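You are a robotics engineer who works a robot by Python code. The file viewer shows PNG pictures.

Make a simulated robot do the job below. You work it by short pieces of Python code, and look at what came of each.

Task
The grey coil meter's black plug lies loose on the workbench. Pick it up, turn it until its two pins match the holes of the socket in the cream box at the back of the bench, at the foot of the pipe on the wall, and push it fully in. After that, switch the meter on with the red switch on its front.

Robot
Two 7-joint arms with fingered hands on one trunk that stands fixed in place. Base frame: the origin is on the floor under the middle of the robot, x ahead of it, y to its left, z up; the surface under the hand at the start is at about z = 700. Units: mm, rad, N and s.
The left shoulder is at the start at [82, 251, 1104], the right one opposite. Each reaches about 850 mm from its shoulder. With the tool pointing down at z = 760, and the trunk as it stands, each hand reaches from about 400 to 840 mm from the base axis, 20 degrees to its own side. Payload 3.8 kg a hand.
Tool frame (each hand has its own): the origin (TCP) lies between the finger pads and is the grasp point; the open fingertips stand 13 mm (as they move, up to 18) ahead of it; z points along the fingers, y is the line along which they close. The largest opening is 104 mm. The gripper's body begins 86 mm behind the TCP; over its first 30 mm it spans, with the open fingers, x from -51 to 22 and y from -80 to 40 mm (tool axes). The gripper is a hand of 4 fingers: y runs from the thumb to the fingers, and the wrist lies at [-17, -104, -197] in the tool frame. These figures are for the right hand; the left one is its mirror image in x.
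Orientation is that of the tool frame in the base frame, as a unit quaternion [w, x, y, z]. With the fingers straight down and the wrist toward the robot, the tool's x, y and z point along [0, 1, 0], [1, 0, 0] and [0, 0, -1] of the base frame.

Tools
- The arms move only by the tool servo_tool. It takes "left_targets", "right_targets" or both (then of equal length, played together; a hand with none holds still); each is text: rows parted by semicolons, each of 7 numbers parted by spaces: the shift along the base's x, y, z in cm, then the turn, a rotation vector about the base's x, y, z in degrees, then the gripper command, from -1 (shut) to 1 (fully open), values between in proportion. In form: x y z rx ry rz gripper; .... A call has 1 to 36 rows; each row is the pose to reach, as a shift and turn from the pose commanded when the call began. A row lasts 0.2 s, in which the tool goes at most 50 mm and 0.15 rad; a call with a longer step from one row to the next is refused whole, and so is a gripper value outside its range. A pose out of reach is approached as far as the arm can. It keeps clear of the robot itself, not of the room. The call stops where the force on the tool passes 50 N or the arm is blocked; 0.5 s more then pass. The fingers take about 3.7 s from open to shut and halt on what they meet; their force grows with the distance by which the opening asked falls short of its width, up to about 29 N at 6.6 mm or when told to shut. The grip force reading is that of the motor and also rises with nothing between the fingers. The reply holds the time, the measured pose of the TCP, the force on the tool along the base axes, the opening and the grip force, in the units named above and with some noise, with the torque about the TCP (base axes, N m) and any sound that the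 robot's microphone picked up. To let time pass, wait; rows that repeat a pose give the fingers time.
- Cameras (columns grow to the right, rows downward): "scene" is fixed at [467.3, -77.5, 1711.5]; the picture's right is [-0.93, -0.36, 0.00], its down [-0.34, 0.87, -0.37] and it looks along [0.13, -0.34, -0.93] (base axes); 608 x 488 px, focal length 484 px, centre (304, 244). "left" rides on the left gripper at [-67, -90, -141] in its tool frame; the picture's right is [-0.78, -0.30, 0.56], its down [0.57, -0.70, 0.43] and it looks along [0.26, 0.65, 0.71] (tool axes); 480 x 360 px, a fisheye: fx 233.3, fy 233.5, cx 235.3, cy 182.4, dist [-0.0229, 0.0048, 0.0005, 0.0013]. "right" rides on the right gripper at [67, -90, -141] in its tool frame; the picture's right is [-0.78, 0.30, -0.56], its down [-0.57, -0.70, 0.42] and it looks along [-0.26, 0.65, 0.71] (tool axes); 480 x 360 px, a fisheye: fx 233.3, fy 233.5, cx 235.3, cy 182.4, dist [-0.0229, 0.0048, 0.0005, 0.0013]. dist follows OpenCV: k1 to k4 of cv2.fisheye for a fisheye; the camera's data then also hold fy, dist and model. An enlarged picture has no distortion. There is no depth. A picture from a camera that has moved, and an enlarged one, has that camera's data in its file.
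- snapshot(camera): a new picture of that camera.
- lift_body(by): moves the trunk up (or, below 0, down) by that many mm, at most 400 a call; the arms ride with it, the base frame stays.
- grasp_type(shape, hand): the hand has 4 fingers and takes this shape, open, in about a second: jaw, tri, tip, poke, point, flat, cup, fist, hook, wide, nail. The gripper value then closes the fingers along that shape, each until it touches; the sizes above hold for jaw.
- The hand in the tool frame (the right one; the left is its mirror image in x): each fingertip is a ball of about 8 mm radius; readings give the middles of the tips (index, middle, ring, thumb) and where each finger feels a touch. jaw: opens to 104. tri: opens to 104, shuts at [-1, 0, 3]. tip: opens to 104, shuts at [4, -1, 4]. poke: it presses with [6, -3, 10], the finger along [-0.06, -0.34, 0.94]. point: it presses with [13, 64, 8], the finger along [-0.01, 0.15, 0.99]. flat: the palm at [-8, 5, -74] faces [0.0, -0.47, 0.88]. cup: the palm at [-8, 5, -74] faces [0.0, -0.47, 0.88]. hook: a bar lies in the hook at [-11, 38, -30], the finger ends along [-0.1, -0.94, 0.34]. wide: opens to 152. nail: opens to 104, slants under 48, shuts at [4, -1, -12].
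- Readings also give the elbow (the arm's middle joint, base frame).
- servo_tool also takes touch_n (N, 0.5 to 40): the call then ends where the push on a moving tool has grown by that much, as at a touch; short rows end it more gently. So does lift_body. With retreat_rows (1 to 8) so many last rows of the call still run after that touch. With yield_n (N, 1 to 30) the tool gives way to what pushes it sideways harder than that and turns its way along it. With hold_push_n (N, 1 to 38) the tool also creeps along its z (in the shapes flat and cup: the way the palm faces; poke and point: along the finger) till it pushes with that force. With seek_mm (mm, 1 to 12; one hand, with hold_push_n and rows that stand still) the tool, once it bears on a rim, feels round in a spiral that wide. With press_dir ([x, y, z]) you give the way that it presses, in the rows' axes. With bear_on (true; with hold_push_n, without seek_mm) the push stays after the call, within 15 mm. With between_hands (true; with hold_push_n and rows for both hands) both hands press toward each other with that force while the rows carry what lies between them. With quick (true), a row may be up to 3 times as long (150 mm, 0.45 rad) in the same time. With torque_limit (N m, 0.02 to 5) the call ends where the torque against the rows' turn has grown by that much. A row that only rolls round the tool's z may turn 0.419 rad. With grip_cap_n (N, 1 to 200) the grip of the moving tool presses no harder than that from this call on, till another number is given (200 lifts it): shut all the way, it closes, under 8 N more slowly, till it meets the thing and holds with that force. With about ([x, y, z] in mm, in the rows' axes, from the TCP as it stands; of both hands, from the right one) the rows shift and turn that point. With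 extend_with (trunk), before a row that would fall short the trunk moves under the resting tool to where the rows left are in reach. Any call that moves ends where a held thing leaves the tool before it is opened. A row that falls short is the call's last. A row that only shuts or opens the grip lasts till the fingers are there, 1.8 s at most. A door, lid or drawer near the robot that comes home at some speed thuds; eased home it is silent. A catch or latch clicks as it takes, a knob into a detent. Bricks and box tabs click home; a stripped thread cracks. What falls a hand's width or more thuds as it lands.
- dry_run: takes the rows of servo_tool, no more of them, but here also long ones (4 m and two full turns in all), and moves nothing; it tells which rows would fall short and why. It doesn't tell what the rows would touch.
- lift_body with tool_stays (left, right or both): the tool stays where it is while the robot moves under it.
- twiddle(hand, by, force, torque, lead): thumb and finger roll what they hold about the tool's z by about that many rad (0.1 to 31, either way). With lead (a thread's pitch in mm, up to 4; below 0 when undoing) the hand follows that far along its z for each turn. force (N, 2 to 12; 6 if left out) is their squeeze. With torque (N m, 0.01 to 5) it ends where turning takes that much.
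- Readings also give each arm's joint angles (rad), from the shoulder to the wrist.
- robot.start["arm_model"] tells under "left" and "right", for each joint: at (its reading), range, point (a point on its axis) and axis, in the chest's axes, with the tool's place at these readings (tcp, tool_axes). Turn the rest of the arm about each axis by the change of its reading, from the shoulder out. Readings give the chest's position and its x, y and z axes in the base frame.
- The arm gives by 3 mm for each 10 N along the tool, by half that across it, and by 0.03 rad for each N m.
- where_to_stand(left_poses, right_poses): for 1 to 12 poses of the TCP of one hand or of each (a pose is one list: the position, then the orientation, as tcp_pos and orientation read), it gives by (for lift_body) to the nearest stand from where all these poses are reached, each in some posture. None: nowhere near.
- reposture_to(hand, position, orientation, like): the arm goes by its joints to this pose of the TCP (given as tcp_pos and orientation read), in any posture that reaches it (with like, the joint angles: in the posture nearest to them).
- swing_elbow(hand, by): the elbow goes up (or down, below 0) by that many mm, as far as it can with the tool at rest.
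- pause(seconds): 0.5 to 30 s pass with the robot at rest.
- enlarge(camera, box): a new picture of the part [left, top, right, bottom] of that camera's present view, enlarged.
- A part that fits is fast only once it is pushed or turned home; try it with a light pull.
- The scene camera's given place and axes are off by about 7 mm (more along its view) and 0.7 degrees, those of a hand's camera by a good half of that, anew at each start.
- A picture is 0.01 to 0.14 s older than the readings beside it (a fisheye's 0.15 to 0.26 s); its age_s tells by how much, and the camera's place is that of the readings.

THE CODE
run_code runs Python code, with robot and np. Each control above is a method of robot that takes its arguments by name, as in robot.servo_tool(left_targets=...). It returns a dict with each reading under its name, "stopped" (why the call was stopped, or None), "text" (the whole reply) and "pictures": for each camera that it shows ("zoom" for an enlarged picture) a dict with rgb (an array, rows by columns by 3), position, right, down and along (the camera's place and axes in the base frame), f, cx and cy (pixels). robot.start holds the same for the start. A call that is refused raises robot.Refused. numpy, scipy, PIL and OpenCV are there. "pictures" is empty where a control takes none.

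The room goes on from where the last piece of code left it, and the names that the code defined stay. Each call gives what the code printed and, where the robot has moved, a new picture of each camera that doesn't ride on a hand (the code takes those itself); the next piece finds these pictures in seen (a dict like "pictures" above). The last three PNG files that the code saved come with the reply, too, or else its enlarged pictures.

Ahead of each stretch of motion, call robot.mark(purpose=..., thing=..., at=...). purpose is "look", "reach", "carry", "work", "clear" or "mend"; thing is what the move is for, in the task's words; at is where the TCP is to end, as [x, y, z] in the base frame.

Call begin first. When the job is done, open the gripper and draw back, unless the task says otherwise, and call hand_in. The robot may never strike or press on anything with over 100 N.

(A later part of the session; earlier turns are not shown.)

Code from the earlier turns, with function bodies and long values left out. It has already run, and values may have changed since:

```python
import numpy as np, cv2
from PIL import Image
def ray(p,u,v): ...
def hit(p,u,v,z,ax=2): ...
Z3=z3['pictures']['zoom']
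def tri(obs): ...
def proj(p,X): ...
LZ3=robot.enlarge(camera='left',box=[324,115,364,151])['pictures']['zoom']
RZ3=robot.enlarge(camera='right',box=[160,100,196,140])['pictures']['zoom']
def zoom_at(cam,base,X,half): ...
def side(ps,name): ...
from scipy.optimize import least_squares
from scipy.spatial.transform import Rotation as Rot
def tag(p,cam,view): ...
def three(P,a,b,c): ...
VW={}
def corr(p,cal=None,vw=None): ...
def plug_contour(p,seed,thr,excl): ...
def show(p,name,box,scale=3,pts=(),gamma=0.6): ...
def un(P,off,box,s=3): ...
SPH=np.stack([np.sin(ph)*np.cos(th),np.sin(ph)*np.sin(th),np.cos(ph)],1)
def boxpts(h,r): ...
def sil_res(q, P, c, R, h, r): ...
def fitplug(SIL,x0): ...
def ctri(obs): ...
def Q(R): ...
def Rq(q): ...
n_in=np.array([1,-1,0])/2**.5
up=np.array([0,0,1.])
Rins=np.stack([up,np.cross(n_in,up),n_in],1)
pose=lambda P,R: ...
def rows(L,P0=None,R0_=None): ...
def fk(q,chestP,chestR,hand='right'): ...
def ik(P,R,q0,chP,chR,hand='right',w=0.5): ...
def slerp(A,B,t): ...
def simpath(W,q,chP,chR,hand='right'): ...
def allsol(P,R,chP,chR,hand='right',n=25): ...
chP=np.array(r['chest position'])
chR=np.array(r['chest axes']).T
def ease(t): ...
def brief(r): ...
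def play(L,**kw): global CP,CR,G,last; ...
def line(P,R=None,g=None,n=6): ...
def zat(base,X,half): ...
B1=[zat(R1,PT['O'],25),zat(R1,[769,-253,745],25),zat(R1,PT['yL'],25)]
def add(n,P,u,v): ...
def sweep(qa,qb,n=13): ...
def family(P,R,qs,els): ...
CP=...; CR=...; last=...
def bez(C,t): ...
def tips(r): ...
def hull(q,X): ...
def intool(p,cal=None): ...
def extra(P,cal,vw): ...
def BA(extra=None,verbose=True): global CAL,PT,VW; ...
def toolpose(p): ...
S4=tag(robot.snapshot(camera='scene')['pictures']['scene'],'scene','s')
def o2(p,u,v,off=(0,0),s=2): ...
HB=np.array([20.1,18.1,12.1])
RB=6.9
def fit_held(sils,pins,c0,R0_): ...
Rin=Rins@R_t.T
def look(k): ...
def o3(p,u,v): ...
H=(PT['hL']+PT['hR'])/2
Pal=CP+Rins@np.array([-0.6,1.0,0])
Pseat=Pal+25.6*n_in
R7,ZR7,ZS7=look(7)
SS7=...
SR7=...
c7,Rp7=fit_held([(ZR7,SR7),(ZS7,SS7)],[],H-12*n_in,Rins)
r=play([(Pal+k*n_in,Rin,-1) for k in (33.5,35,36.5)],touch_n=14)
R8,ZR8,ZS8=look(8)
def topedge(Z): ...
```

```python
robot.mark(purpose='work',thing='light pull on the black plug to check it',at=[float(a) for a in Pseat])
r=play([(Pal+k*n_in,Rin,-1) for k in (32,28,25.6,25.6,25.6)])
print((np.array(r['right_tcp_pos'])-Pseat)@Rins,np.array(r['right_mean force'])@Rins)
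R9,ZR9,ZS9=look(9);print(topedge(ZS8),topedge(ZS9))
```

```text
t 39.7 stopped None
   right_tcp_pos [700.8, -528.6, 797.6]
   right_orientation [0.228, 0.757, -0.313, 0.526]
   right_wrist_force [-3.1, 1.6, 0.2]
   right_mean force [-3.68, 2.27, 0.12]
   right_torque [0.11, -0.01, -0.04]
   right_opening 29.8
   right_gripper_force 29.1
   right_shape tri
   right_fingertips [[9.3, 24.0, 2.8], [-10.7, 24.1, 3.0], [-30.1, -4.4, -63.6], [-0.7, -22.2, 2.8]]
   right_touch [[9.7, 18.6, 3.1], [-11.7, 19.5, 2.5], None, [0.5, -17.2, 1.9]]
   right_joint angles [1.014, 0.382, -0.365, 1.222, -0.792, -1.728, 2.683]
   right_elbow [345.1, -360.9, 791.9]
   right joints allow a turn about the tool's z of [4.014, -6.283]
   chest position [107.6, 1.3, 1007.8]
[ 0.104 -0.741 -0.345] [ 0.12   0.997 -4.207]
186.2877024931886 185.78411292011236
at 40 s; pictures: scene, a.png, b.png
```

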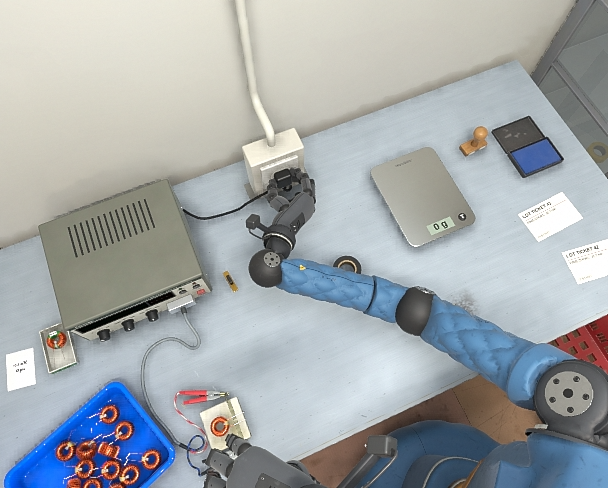

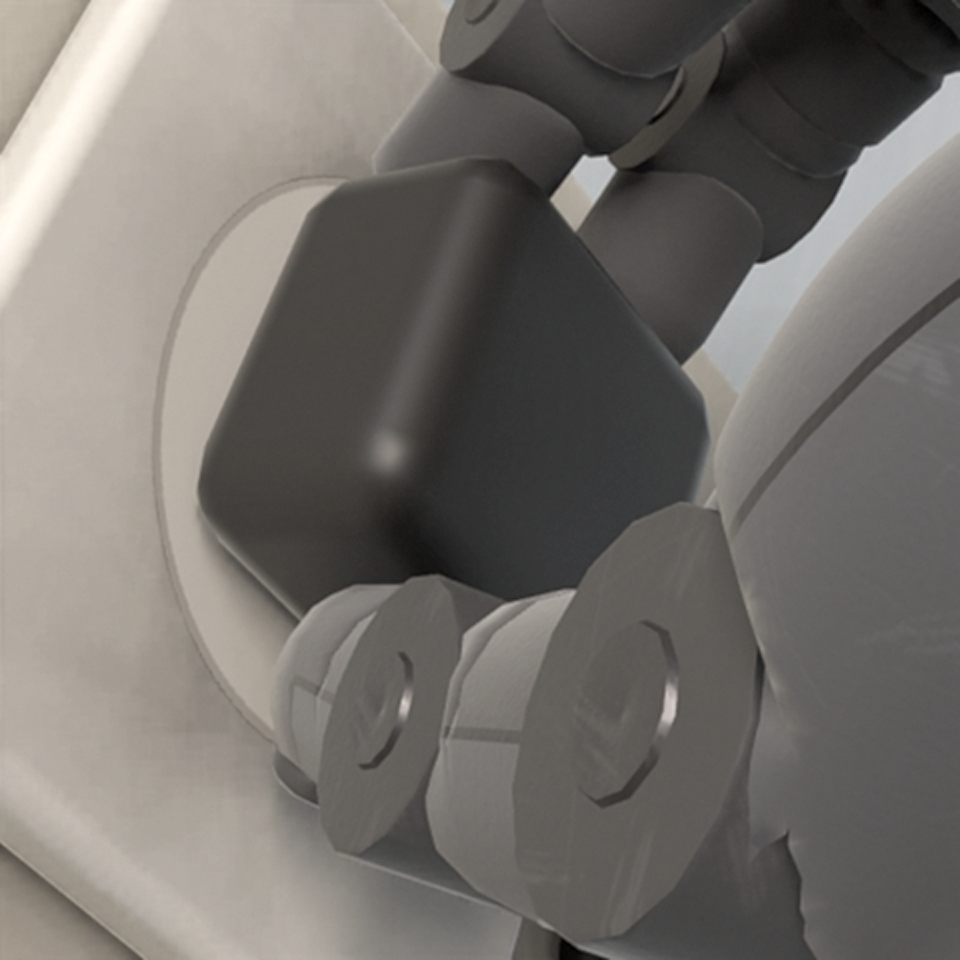

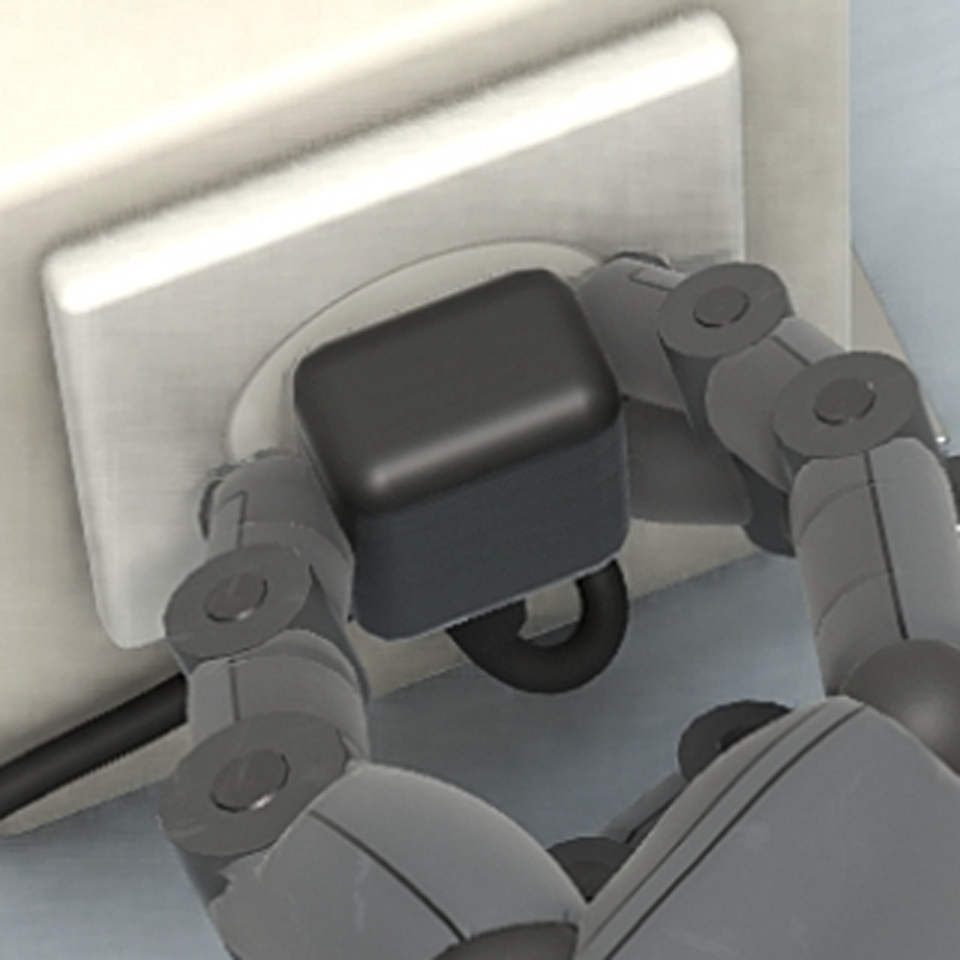

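```python
r=play([(Pal+k*n_in,Rin,-1) for k in (23.6,22.1,22.1,22.1)])
print((np.array(r['right_tcp_pos'])-Pseat)@Rins,np.array(r['right_mean force'])@Rins)
ZS10=zat(S4,H-15*n_in,40);print(topedge(ZS9),topedge(ZS10))
# the switch, from the earlier pictures
ims=[show(Z3,None,(350,190,430,260),7,gamma=1),show(LZ3,None,(245,262,335,332),7,gamma=.9),show(RZ3,None,(185,232,255,322),7,gamma=.9)[:490]]
ims[2]=show(RZ3,None,(185,232,255,322),7,gamma=.9)
Image.fromarray(np.concatenate([np.pad(i,((0,630-i.shape[0]),(0,0),(0,0))) for i in ims],1)).save('sw.png')
```

```text
t 40.6 stopped None
   right_tcp_pos [700.3, -528.3, 797.2]
   right_orientation [0.229, 0.757, -0.311, 0.526]
   right_wrist_force [3.5, -3.7, 1.5]
   right_mean force [3.85, -3.49, 1.54]
   right_torque [0.04, -0.02, 0.0]
   right_opening 29.6
   right_gripper_force 28.9
   right_shape tri
   right_fingertips [[9.3, 24.0, 2.8], [-10.7, 24.1, 3.0], [-30.1, -4.4, -63.6], [-0.7, -22.2, 2.8]]
   right_touch [[9.3, 18.0, 3.1], [-11.2, 19.0, 2.8], None, [-0.3, -17.8, 1.4]]
   right_joint angles [1.0, 0.356, -0.321, 1.227, -0.836, -1.705, 2.663]
   right_elbow [343.4, -355.8, 789.7]
   right joints allow a turn about the tool's z of [4.014, -6.283]
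   chest position [107.6, 1.1, 1008.2]
[-0.296 -0.599 -0.911] [ 1.54  -0.255  5.19 ]
185.78411292011236 186.06169639772503
at 41 s; pictures: scene, sw.png
```

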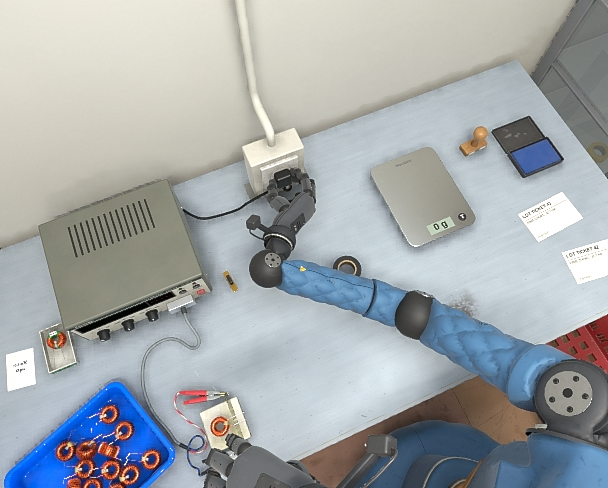

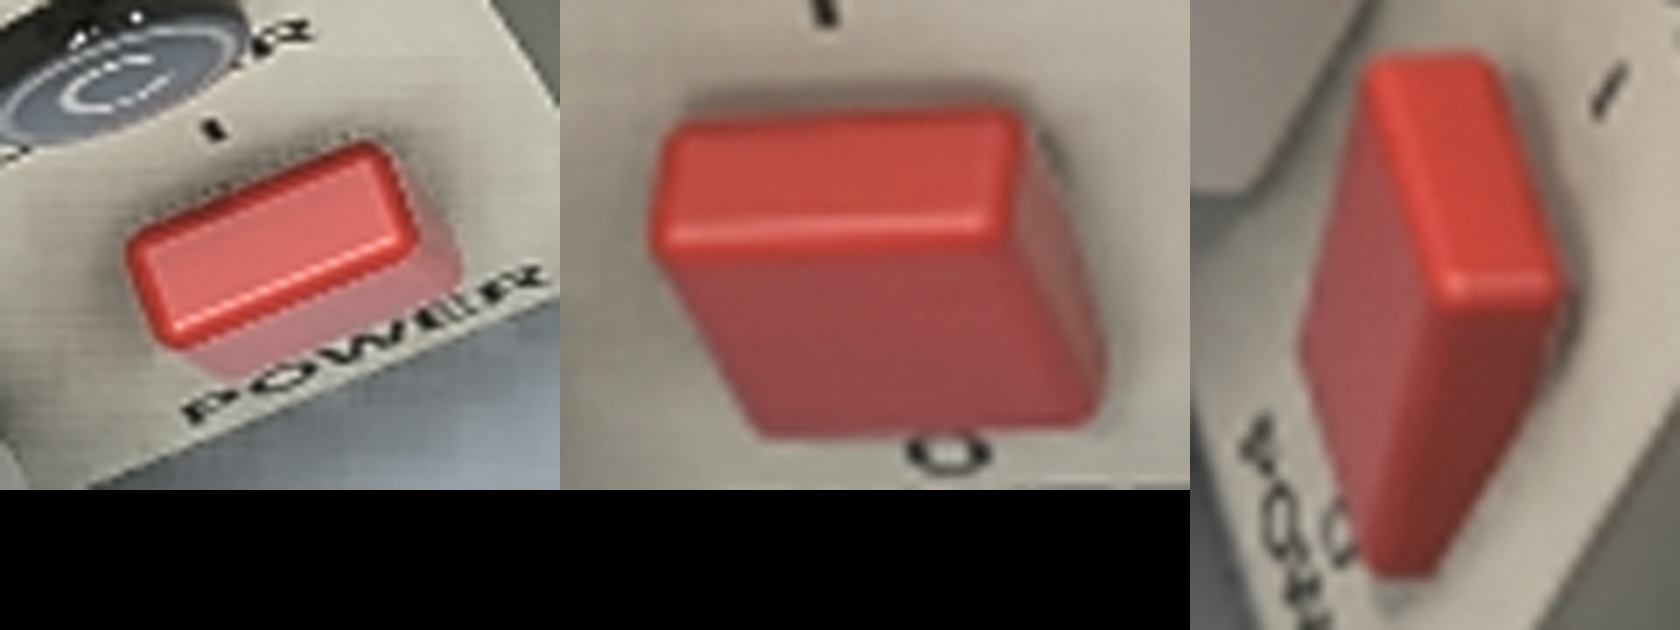

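```python
def sw(a,b,c): return [(Z3,a[0]/7+350-.43,a[1]/7+190-.43),(LZ3,(b[0]-560)/7+245-.43,b[1]/7+262-.43),(RZ3,(c[0]-1190)/7+185-.43,c[1]/7+232-.43)]
SW={}
for n,o in dict(TL=sw((172,345),(660,248),(1365,75)),TR=sw((410,250),(992,238),(1438,298)),BL=sw((222,380),(765,435),(1300,355))+[(B1[1],664-480,211)],BR=sw((455,290),(1085,422),(1375,572))+[(B1[1],682-480,294)]).items():
    SW[n],e=ctri(o);print(n,SW[n],e,(SW[n]-PT['I'])@Rins)
blk,e=ctri([(Z3,351,277),(LZ3,215,322),(RZ3,178,213),(B1[1],693-480,97)]);print('block',blk,e,(blk-PT['I'])@Rins,'C',(PT['C']-PT['I'])@Rins)
Xs=0.8*(SW['TL']+SW['TR'])/2+0.2*(SW['BL']+SW['BR'])/2;print(Xs)
def Rpress(psi,th,roll=0):
    f=np.array([np.cos(np.radians(psi)),np.sin(np.radians(psi)),0]);th=np.radians(th)
    z=f*np.cos(th)-up*np.sin(th);y=f*np.sin(th)+up*np.cos(th)
    return Rot.from_rotvec(f*np.radians(roll)).as_matrix()@np.stack([np.cross(y,z),y,z],1)
chP0=np.array(robot.start['chest position']);chR0=np.array(robot.start['chest axes']).T
qn=np.array(last['right_joint angles'])
for cP,cR,dz in((chP,chR,0),(chP0,chR0,100)):
    q,e=ik(CP-60*n_in+[0,0,10+dz],CR,qn,cP,cR);print(q,e,fk(q,cP,cR)[2][3])
    Rs=Rpress(-32,55);Ps=Xs-8*n_in-Rs@[13,63,0]
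    simpath([(Ps-40*n_in+[0,0,20],Rs),(Ps+5*n_in,Rs)],q,cP,cR)
```

```text
TL [ 772.834 -243.46   752.889] [0.098 0.257 0.234] [-8.635 -7.007 -7.286]
TR [ 763.071 -252.887  753.249] [0.084 0.04  0.069] [-8.275  6.562 -7.523]
BL [ 776.057 -246.793  731.118] [0.242 0.067 0.176 0.225] [-30.406  -6.929  -2.65 ]
BR [ 766.52  -256.246  731.208] [0.311 0.13  0.263 0.34 ] [-30.316   6.499  -2.71 ]
block [ 775.8   -228.593  750.868] [1.423 1.105 0.839 0.63 ] [-10.656 -19.617 -15.701] C [19.663 -2.594 -2.318]
[ 768.62  -248.842  748.688]
[ 0.895  0.344 -0.347  1.484 -0.88  -1.873  2.572] 0.0005877495327043563 [ 322.111 -350.663  767.666]
[ 684. -199.  733.] [ 0.96  0.35 -0.94  1.74 -0.5  -1.64  1.3 ] err 0.0 elbow [ 331. -341.  771.] wrist [ 507. -108.  834.]
[ 716. -230.  713.] [ 0.97  0.39 -0.91  1.62 -0.46 -1.5   1.34] err 0.0 elbow [ 332. -352.  777.] wrist [ 539. -140.  814.]
[ 0.902  0.298 -0.37   1.266 -0.868 -1.8    2.642] 0.00019378849328373148 [ 311.836 -335.862  891.306]
[ 684. -199.  733.] [ 0.82  0.26 -0.98  1.34 -0.59 -1.37  1.52] err 0.0 elbow [ 288. -310.  861.] wrist [ 507. -108.  834.]
[ 716. -230.  713.] [ 0.86  0.26 -0.97  1.15 -0.58 -1.22  1.58] err 0.0 elbow [ 299. -310.  871.] wrist [ 539. -140.  814.]
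at 41 s; pictures: none, as the robot has not moved
```

```python
Pn=Pal+23.6*n_in
Pback=Pn-55*n_in+[0,0,25]
robot.mark(purpose='clear',thing='black plug',at=[float(a) for a in Pback+[0,0,100]])
L=[(Pn,Rin,-0.35),(Pn,Rin,0.1)]+[(bez([Pn,Pn-40*n_in,Pback],ease(t)),Rin,0.1+0.3*t) for t in np.linspace(0,1,7)[1:]]
r=play(L)
if r['stopped'] is None:
    r=robot.lift_body(by=100);print(r['stopped'])
    robot.mark(purpose='reach',thing='red switch',at=[float(a) for a in Ps])
    r=robot.grasp_type(shape='point',hand='right');last=r;brief(r);G=1
    CP=np.array(r['right_tcp_pos']);CR=Rq(r['right_orientation']);chP=np.array(r['chest position']);chR=np.array(r['chest axes']).T
    R11,ZR11,ZS11=look(11);print(topedge(ZS11))
    Image.fromarray(R11['rgb']).resize((960,720),Image.LANCZOS).save('r.png')
```

```text
t 43.3 stopped None
   right_tcp_pos [658.7, -489.6, 822.0]
   right_orientation [0.229, 0.757, -0.312, 0.526]
   right_wrist_force [-0.4, -0.4, -0.5]
   right_torque [0.03, 0.0, 0.06]
   right_opening 71.1
   right_gripper_force 0.0
   right_shape tri
   right_fingertips [[10.8, 43.9, 3.8], [-10.4, 44.4, 3.0], [-30.0, -7.2, -53.9], [-0.2, -44.9, 3.4]]
   right_joint angles [0.873, 0.239, -0.183, 1.51, -1.031, -1.768, 2.461]
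   right_elbow [321.5, -323.0, 757.1]
   right joints allow a turn about the tool's z of [1.92, -6.283]
   the right forearm leant on something, up to 12 N 
   chest position [108.1, 0.9, 1007.8]
None
t 46.7 stopped None
   right_tcp_pos [660.9, -488.9, 922.0]
   right_orientation [0.229, 0.758, -0.31, 0.525]
   right_wrist_force [-0.3, 0.3, -0.3]
   right_torque [-0.01, 0.0, -0.01]
   right_opening 0.0
   right_gripper_force 0.1
   right_shape point
   right_fingertips [[13.0, 65.1, -1.6], [-11.5, -7.2, -52.6], [-29.9, -10.4, -57.9], [21.3, 33.7, -26.0]]
   right_joint angles [0.874, 0.012, 0.082, 1.288, -1.3, -1.513, 2.457]
   right_elbow [315.2, -258.4, 878.0]
   chest position [69.0, 0.9, 1109.0]
185.68562963993958
at 47 s; pictures: scene, a.png, b.png, r.png
```

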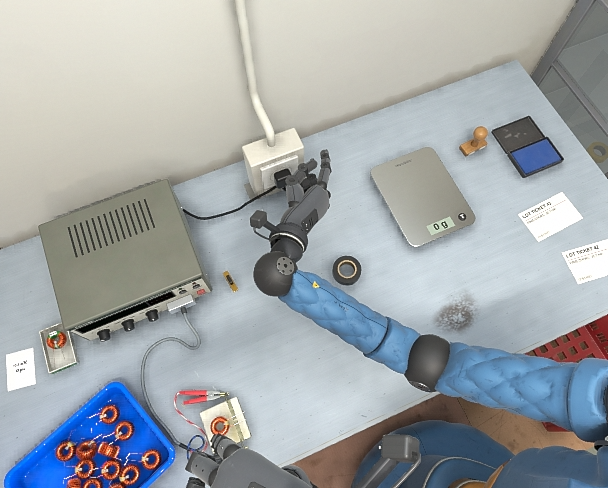

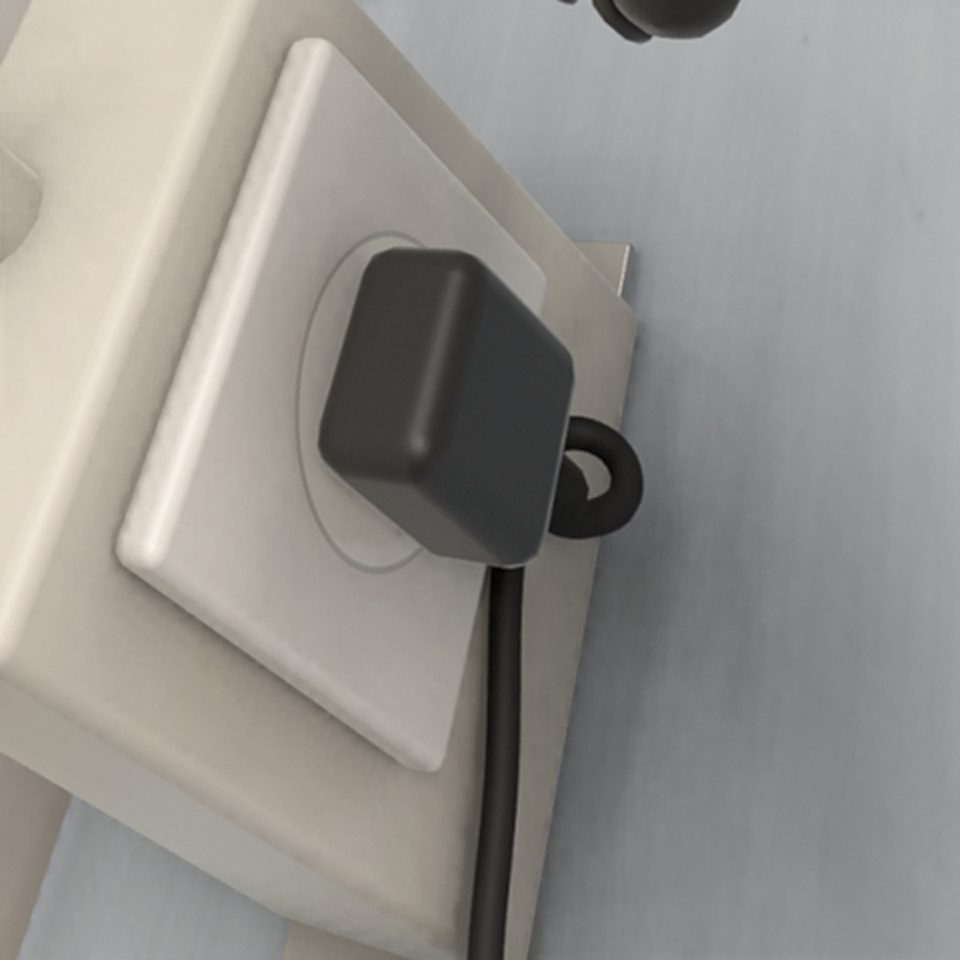

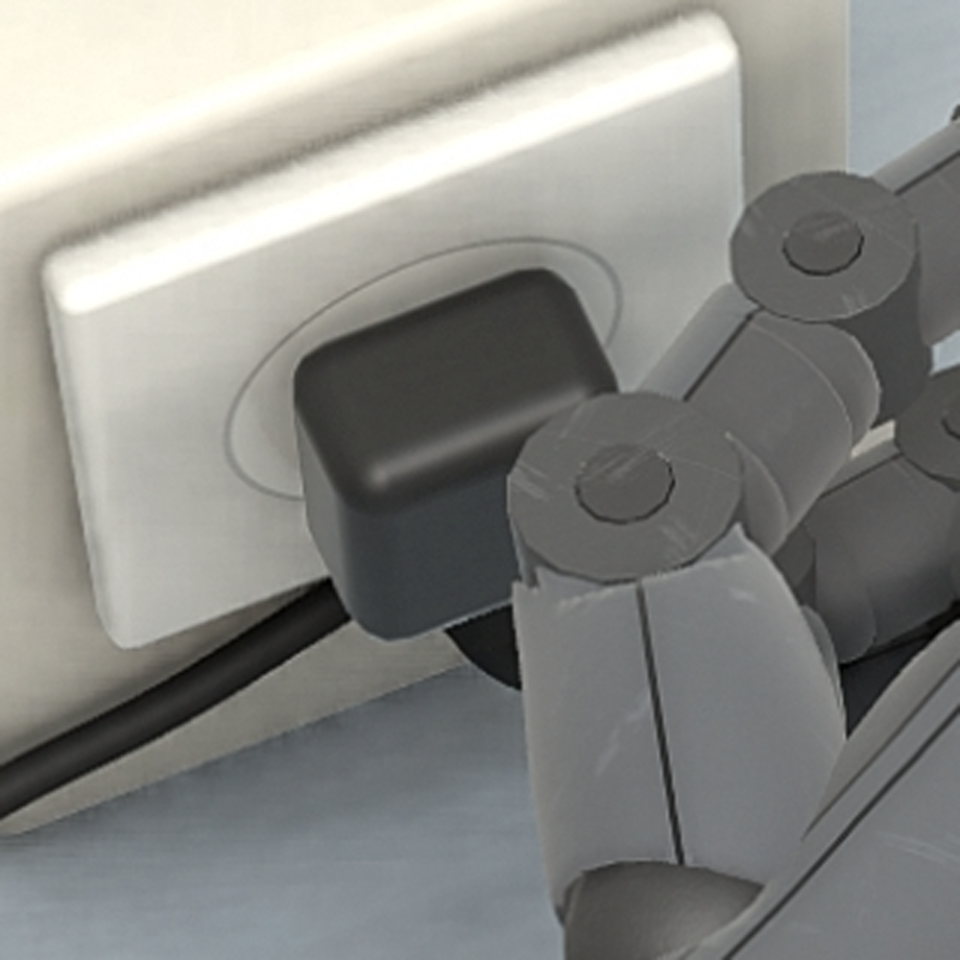

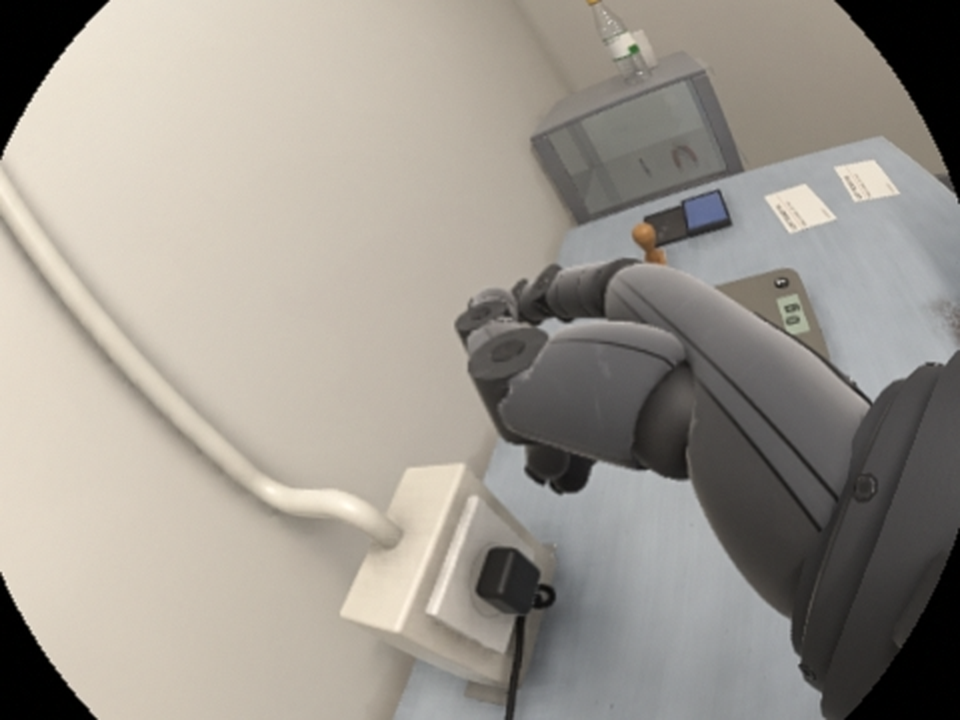

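```python
Rs=Rpress(-32,57,15);tipT=np.array([13,65.1,-1.6])
Xc=Xs-8*n_in
X0=CP+CR@tipT;Xpre=Xc-18*n_in;R0c=CR.copy()
L=[]
for t in np.linspace(0,1,19)[1:]:
    R=slerp(R0c,Rs,ease(min(1,t*1.12)));X=bez([X0,[650,-400,930],Xpre-75*n_in+[0,0,25],Xpre],ease(t));L.append((X-R@tipT,R,1))
HP=np.array([[13,65,-2],[21,34,-26],[18,-8,-34],[-11,30,-28],[-35,30,-30],[-30,-10,-58],[-45,20,-80],[13,50,-60],[67,-90,-141],[-17,-104,-197]],float)
q=np.array(last['right_joint angles'])
def lowest_elbow(q):
    pts=fk(q,chP,chR)[2];s,e,w=pts[1],pts[3],pts[5];a=(w-s)/np.linalg.norm(w-s);c=s+a*((e-s)@a);return c[2]-np.linalg.norm(e-c)*np.sqrt(1-a[2]**2)
for P,R,g in L:
    W=P+HP@R.T;m=(W-PT['I'])@Rins
    dm=np.linalg.norm(np.maximum(0,np.stack([m[:,0]-65,m[:,1]-25,-m[:,2]],1)),axis=1).min()
    q,e=ik(P,R,q,chP,chR);print(W[0].round(),'meter',round(dm),'low',W[:8,2].min().round(),'cam',W[8].round(),q.round(2),round(e,1),'lowest elbow',round(lowest_elbow(q)))
print(robot.dry_run(right_targets=rows(L+[(L[-1][0]+30*n_in,Rs,1)]))['text'])
```

```text
[ 618. -533.  936.] meter 212 low 900.0 cam [ 649. -341. 1030.] [ 0.88  0.01  0.07  1.27 -1.3  -1.51  2.45] 0.0 lowest elbow 878
[ 620. -522.  935.] meter 214 low 898.0 cam [ 647. -328. 1024.] [ 0.85 -0.    0.05  1.31 -1.3  -1.5   2.41] 0.0 lowest elbow 872
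[ 624. -505.  933.] meter 208 low 895.0 cam [ 643. -307. 1016.] [ 0.81 -0.01  0.02  1.35 -1.3  -1.48  2.36] 0.0 lowest elbow 862
[ 630. -481.  927.] meter 195 low 889.0 cam [ 638. -280. 1002.] [ 0.76 -0.03 -0.03  1.4  -1.3  -1.46  2.29] 0.0 lowest elbow 852
[ 637. -452.  919.] meter 174 low 880.0 cam [ 631. -248.  985.] [ 0.7  -0.05 -0.08  1.45 -1.3  -1.44  2.22] 0.0 lowest elbow 841
[ 645. -419.  906.] meter 147 low 868.0 cam [ 623. -213.  964.] [ 0.64 -0.06 -0.15  1.48 -1.3  -1.4   2.15] 0.0 lowest elbow 831
[ 654. -383.  890.] meter 124 low 853.0 cam [ 614. -178.  940.] [ 0.59 -0.07 -0.21  1.49 -1.29 -1.37  2.07] 0.0 lowest elbow 822
[ 665. -347.  871.] meter 111 low 836.0 cam [ 605. -145.  915.] [ 0.55 -0.07 -0.27  1.49 -1.27 -1.32  2.  ] 0.0 lowest elbow 816
[ 676. -312.  850.] meter 92 low 818.0 cam [ 597. -116.  890.] [ 0.52 -0.07 -0.32  1.48 -1.25 -1.27  1.93] 0.0 lowest elbow 812
[ 687. -281.  828.] meter 69 low 801.0 cam [591. -93. 866.] [ 0.51 -0.07 -0.36  1.46 -1.21 -1.22  1.85] 0.0 lowest elbow 809
[ 699. -256.  808.] meter 59 low 785.0 cam [586. -77. 845.] [ 0.5  -0.06 -0.39  1.43 -1.16 -1.16  1.77] 0.0 lowest elbow 808
[ 710. -238.  790.] meter 56 low 771.0 cam [584. -68. 828.] [ 0.51 -0.04 -0.41  1.4  -1.1  -1.11  1.69] 0.0 lowest elbow 808
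[ 721. -227.  775.] meter 56 low 761.0 cam [584. -66. 816.] [ 0.52 -0.02 -0.42  1.38 -1.03 -1.05  1.61] 0.0 lowest elbow 808
[ 730. -223.  764.] meter 52 low 752.0 cam [585. -69. 807.] [ 0.53 -0.   -0.43  1.36 -0.97 -1.01  1.54] 0.0 lowest elbow 809
[ 738. -223.  757.] meter 46 low 745.0 cam [589. -75. 801.] [ 0.55  0.02 -0.43  1.33 -0.92 -0.98  1.49] 0.0 lowest elbow 811
[ 745. -226.  752.] meter 40 low 741.0 cam [593. -80. 797.] [ 0.56  0.03 -0.43  1.31 -0.9  -0.96  1.48] 0.0 lowest elbow 812
[ 749. -229.  750.] meter 35 low 738.0 cam [597. -83. 795.] [ 0.57  0.03 -0.43  1.28 -0.9  -0.94  1.49] 0.0 lowest elbow 814
[ 750. -230.  749.] meter 33 low 738.0 cam [599. -84. 794.] [ 0.58  0.03 -0.42  1.28 -0.9  -0.94  1.49] 0.0 lowest elbow 814
every row is in reach
right fingertips at the last pose, as now bent (base frame): [[771.0, -253.0, 747.0], [683.0, -226.0, 746.0], [669.0, -239.0, 743.0], [741.0, -225.0, 753.0]]
at 47 s; pictures: scene
```

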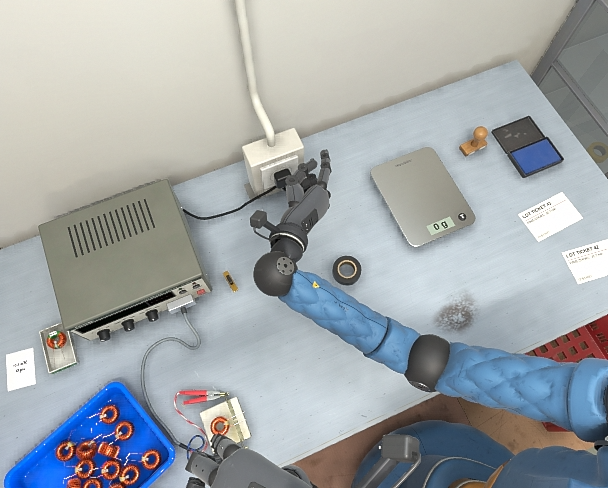

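```python
robot.mark(purpose='reach',thing='red switch',at=[float(a) for a in Xc-Rs@tipT])
r=play(L)
print((tips(r)[0]-Xc)@Rins)
def looksw(k):
    R_=tag(robot.snapshot(camera='right')['pictures']['right'],'right','r%d'%k)
    L_=tag(robot.snapshot(camera='left')['pictures']['left'],'left','l%d'%k)
    Z=[zat(S4,Xs-10*n_in,40),zat(L_,Xs-10*n_in,20),zat(R_,Xs,40)]
    t=tips(last)[0]
    ims=[show(p,None,b,2,[(hull(corr(p),t+8*SPH),(0,255,0)),(hull(corr(p),np.array(list(SW.values()))),(255,255,0))],gamma=.8) for p,b in zip(Z,[(154,94,454,394),(90,90,390,390),(90,90,390,390)])]
    Image.fromarray(np.concatenate(ims,1)).save('a.png');Image.fromarray(R_['rgb']).resize((960,720),Image.LANCZOS).save('r.png')
    return R_,L_,Z
R12,L12,Z12=looksw(12)
```

```text
Traceback (most recent call last):
  File "code37", line 3, in <module>
    r=play(L)
  File "code13", line 10, in play
    r=robot.servo_tool(right_targets=rows(L),**kw);last=r
Refused: row 8 steps farther than a row can; nothing moved
at 47 s; pictures: scene
```

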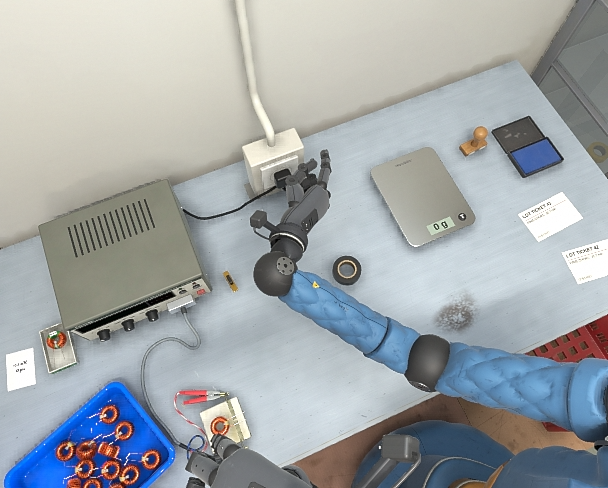

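```python
L=[]
for t in np.linspace(0,1,23)[1:]:
    R=slerp(R0c,Rs,ease(min(1,t*1.12)));X=bez([X0,[650,-400,930],Xpre-75*n_in+[0,0,25],Xpre],ease(t));L.append((X-R@tipT,R,1))
robot.mark(purpose='reach',thing='red switch',at=[float(a) for a in Xc-Rs@tipT])
r=play(L)
print((tips(r)[0]-Xc)@Rins)
def looksw(k):
    R_=tag(robot.snapshot(camera='right')['pictures']['right'],'right','r%d'%k)
    L_=tag(robot.snapshot(camera='left')['pictures']['left'],'left','l%d'%k)
    Z=[zat(S4,Xs-10*n_in,40),zat(L_,Xs-10*n_in,20),zat(R_,Xs,40)]
    t=tips(last)[0]
    ims=[show(p,None,b,2,[(hull(corr(p),t+8*SPH),(0,255,0)),(hull(corr(p),np.array(list(SW.values()))),(255,255,0))],gamma=.8) for p,b in zip(Z,[(154,94,454,394),(90,90,390,390),(90,90,390,390)])]
    Image.fromarray(np.concatenate(ims,1)).save('a.png');Image.fromarray(R_['rgb']).resize((960,720),Image.LANCZOS).save('r.png')
    return R_,L_,Z
R12,L12,Z12=looksw(12)
```

```text
t 51.6 stopped None
   right_tcp_pos [701.8, -205.7, 709.2]
   right_orientation [0.185, 0.851, 0.427, 0.243]
   right_wrist_force [-0.4, 0.5, 0.2]
   right_torque [0.03, 0.0, -0.01]
   right_opening 0.0
   right_gripper_force 0.0
   right_shape point
   right_fingertips [[13.2, 63.1, -0.4], [-10.8, -7.1, -55.9], [-30.0, -9.3, -60.6], [18.2, 29.9, -26.1]]
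   right_joint angles [0.688, 0.222, -0.749, 1.302, -0.695, -1.117, 1.679]
   right_elbow [260.3, -301.9, 837.9]
   right joints allow a turn about the tool's z of [1.92, -6.283]
   chest position [68.9, 1.0, 1108.9]
[ -2.819   1.292 -19.034]
at 52 s; pictures: scene, a.png, r.png
```

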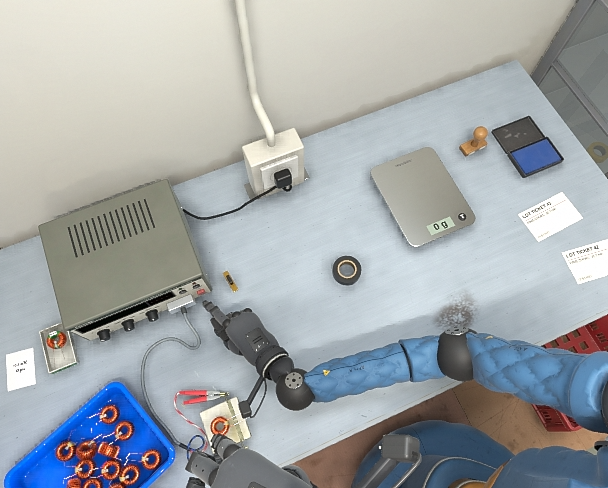

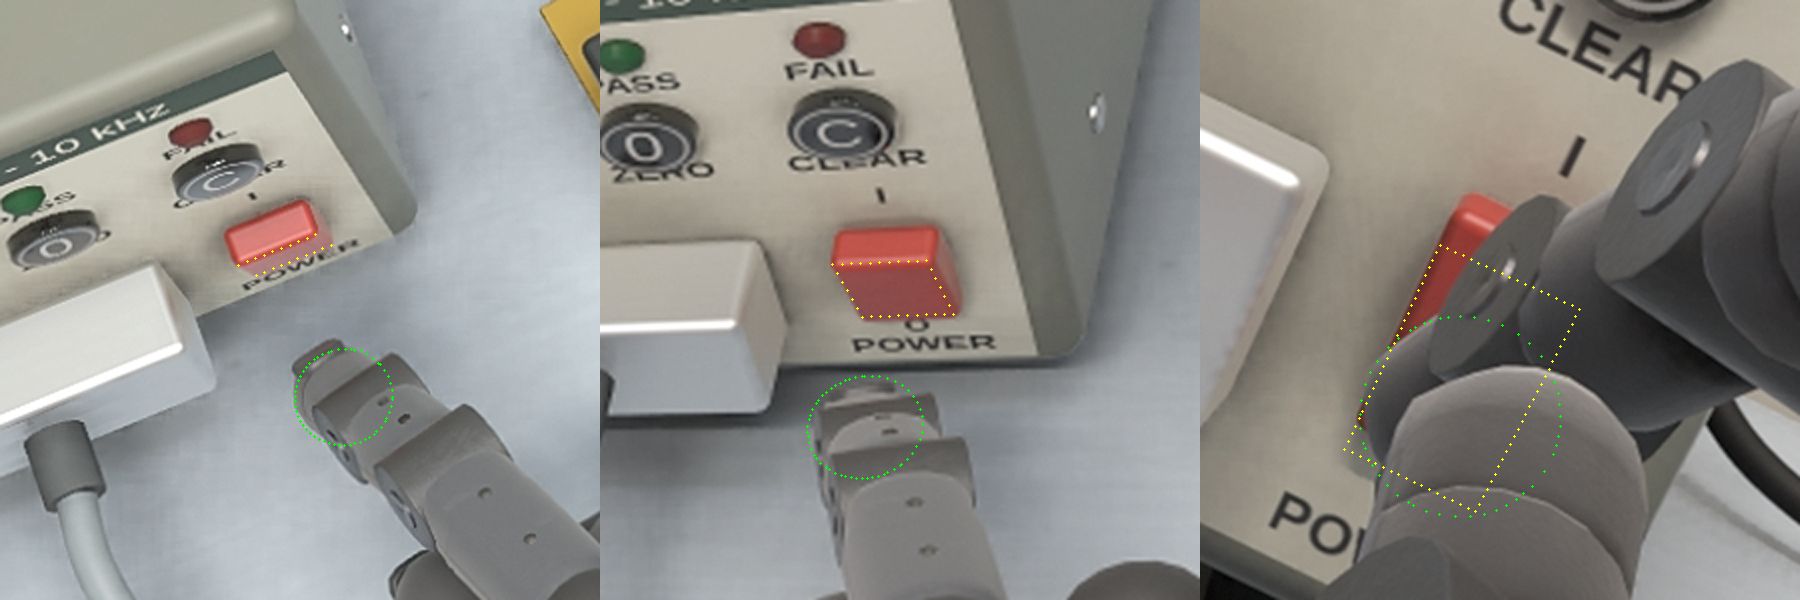

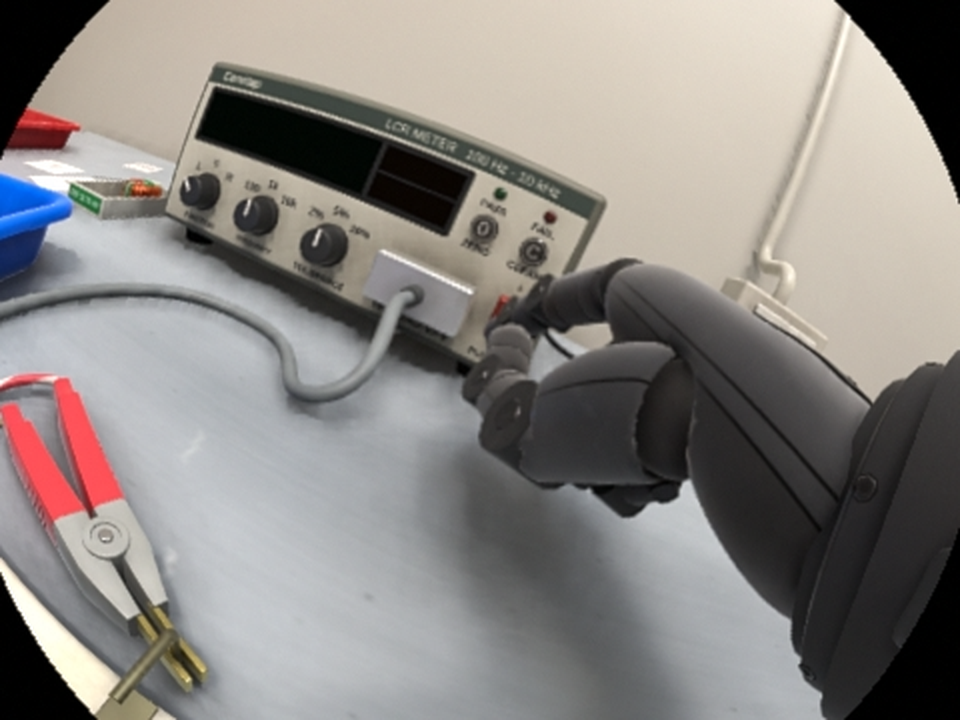

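```python
Pa=CP+Rins@np.array([3.8,-1.8,0])
robot.mark(purpose='work',thing='press the red switch on',at=[float(a) for a in Pa+25*n_in])
r=play([(Pa+k*n_in,Rs,1) for k in (4,9,13,16,18,20,22,23.5,25,26)],touch_n=8)
print((tips(r)[0]-Xc)@Rins,np.array(r['right_wrist_force'])@Rins)
R13,L13,Z13=looksw(13)
```

```text
t 54.2 stopped stopped in row 10 (right hand): the force on the tool changed by as much as was asked; the commanded pose now lies on the row's line, as far along as the tool got
   right_tcp_pos [718.0, -216.2, 712.5]
   right_orientation [0.185, 0.848, 0.431, 0.245]
   right_wrist_force [-4.3, 3.6, -2.9]
   right_torque [-0.02, 0.01, 0.01]
   right_opening 96.1
   right_gripper_force 0.0
   right_shape point
   right_fingertips [[11.9, 59.7, 0.3], [-10.8, -7.1, -55.9], [-30.0, -9.3, -60.6], [18.2, 29.9, -26.1]]
   right_touch [[8.4, 66.1, 6.7], None, None, None]
   right_joint angles [0.723, 0.225, -0.733, 1.243, -0.677, -1.063, 1.674]
   right_elbow [268.0, -301.5, 842.2]
   right joints allow a turn about the tool's z of [1.571, -3.142]
   chest position [68.8, 1.3, 1108.9]
   stopped in row 10 (right hand) the force on the tool changed by as much as was asked; the commanded pose now lies on the row's line, as far along as the tool got
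[-2.014 -2.013 -2.697] [-2.9    0.495 -5.586]
at 54 s; pictures: scene, a.png, r.png
```

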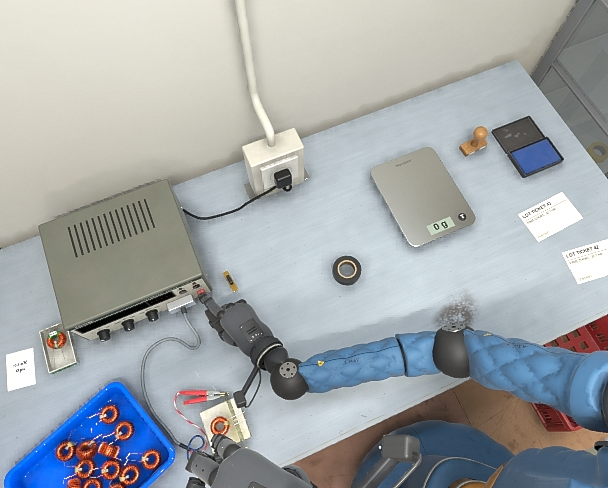

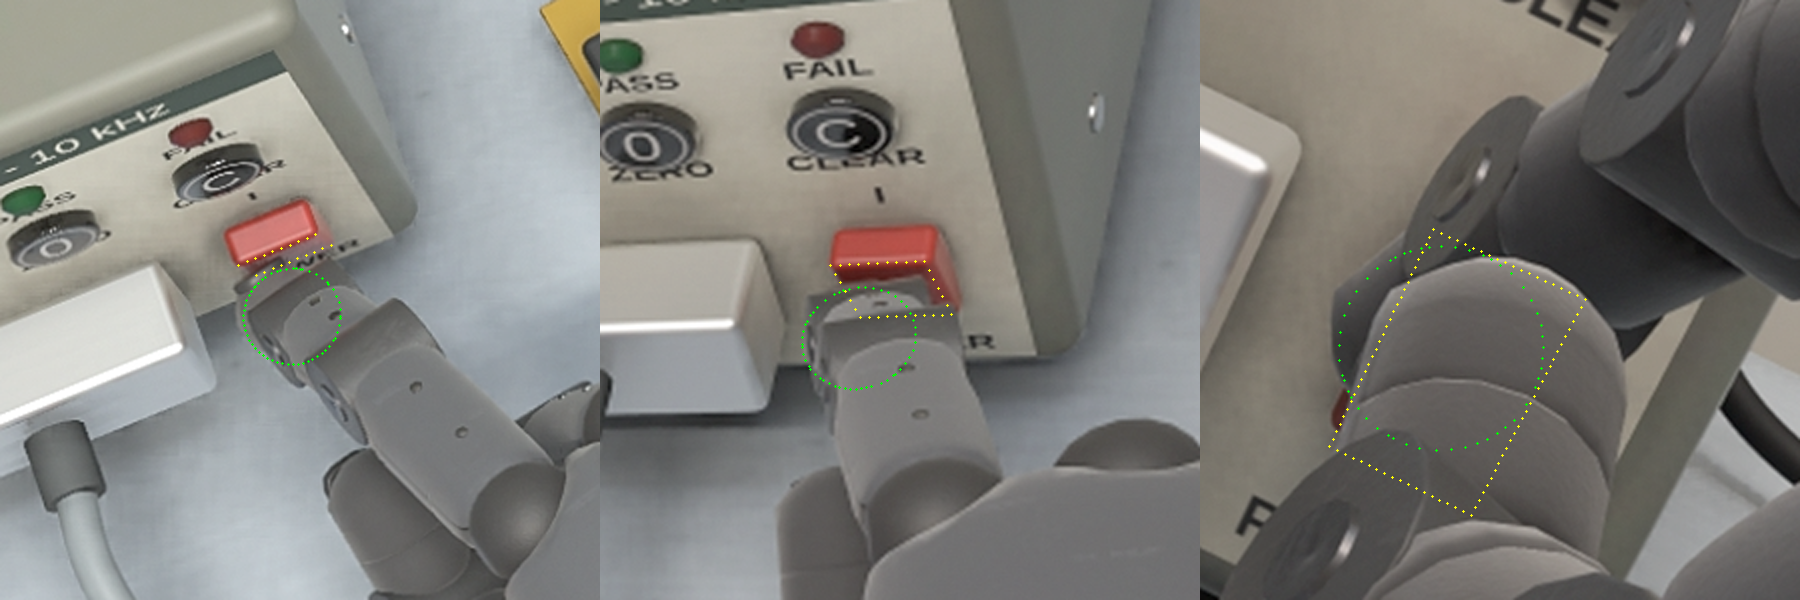

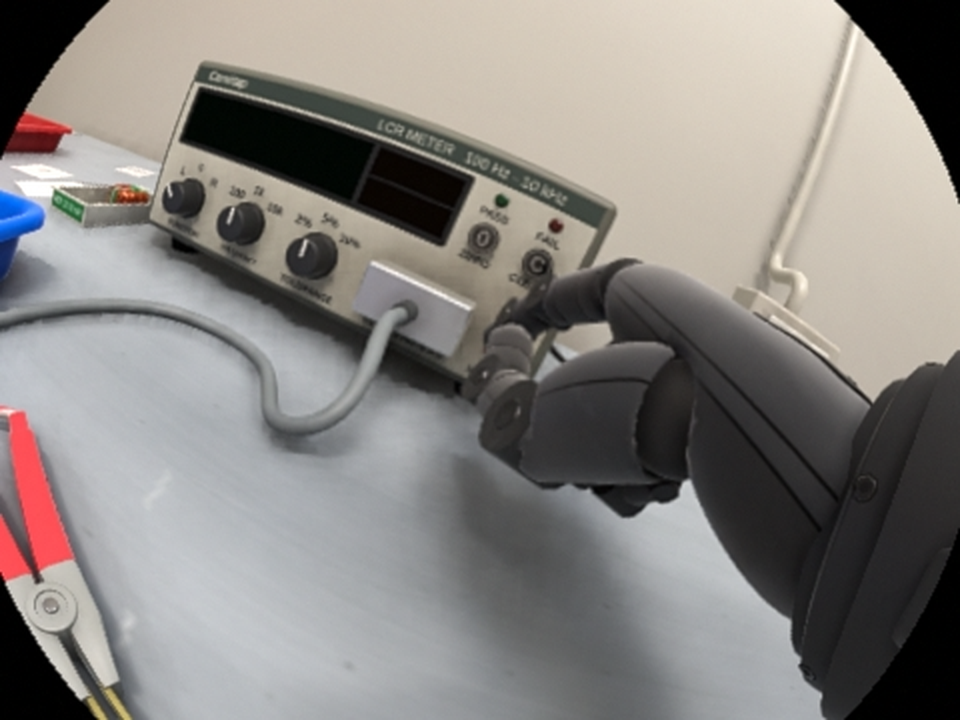

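```python
Cs=np.mean(list(SW.values()),0)
def touchpt(r): return (np.array(r['right_tcp_pos'])+Rq(r['right_orientation'])@np.array(r['right_touch'][0])-Cs)@Rins if r.get('right_touch') and r['right_touch'][0] else None
print('touch vs rocker middle (up,right,in)',touchpt(r))
P0=CP.copy();Rk=CR.copy()
robot.mark(purpose='work',thing='press the red switch on',at=[float(a) for a in P0+Rins@[7,0,3]])
r=play([(P0+Rins@np.array(d),Rk,1) for d in ([0,0,-5],[3,0,-8],[7,0,-8])])
P1=CP.copy();print((tips(r)[0]-Cs)@Rins)
r=play([(P1+k*n_in,Rk,1) for k in (2,4,6,8,9.5,11,12.5,14)],touch_n=9)
print((tips(r)[0]-Cs)@Rins,np.array(r['right_wrist_force'])@Rins,touchpt(r))
R14,L14,Z14=looksw(14)
```

```text
touch vs rocker middle (up,right,in) [ 1.831 -1.23  -2.835]
t 55.3 stopped None
   right_tcp_pos [713.5, -214.6, 719.2]
   right_orientation [0.186, 0.849, 0.429, 0.245]
   right_wrist_force [-1.1, 0.3, -0.2]
   right_torque [0.02, 0.04, 0.0]
   right_opening 0.0
   right_gripper_force 0.2
   right_shape point
   right_fingertips [[12.9, 64.4, -0.7], [-10.8, -7.1, -55.9], [-30.0, -9.3, -60.6], [18.2, 29.9, -26.1]]
   right_joint angles [0.709, 0.225, -0.728, 1.288, -0.677, -1.093, 1.653]
   right_elbow [266.8, -303.4, 838.9]
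   right joints allow a turn about the tool's z of [1.745, -3.316]
   chest position [69.0, 1.0, 1108.9]
   heard click
[ 14.856  -0.576 -13.105]
t 57.6 stopped stopped in row 8 (right hand): the force on the tool changed by as much as was asked; the commanded pose now lies on the row's line, as far along as the tool got
   right_tcp_pos [718.6, -218.0, 721.2]
   right_orientation [0.189, 0.847, 0.432, 0.248]
   right_wrist_force [-4.0, 2.7, -0.1]
   right_torque [-0.08, -0.11, 0.06]
   right_opening 95.9
   right_gripper_force 0.1
   right_shape point
   right_fingertips [[13.6, 60.6, 0.5], [-10.8, -7.1, -55.9], [-30.0, -9.3, -60.6], [18.2, 29.9, -26.1]]
   right_touch [[8.0, 67.6, 6.3], None, None, None]
   right_joint angles [0.719, 0.229, -0.723, 1.269, -0.684, -1.07, 1.658]
   right_elbow [267.3, -302.6, 843.2]
   right joints allow a turn about the tool's z of [1.571, -3.142]
   chest position [68.5, 1.8, 1109.0]
   stopped in row 8 (right hand) the force on the tool changed by as much as was asked; the commanded pose now lies on the row's line, as far along as the tool got
[ 14.516  -2.878 -10.305] [-0.1    0.919 -4.738] [12.142  0.026 -0.308]
at 58 s; pictures: scene, a.png, r.png
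```

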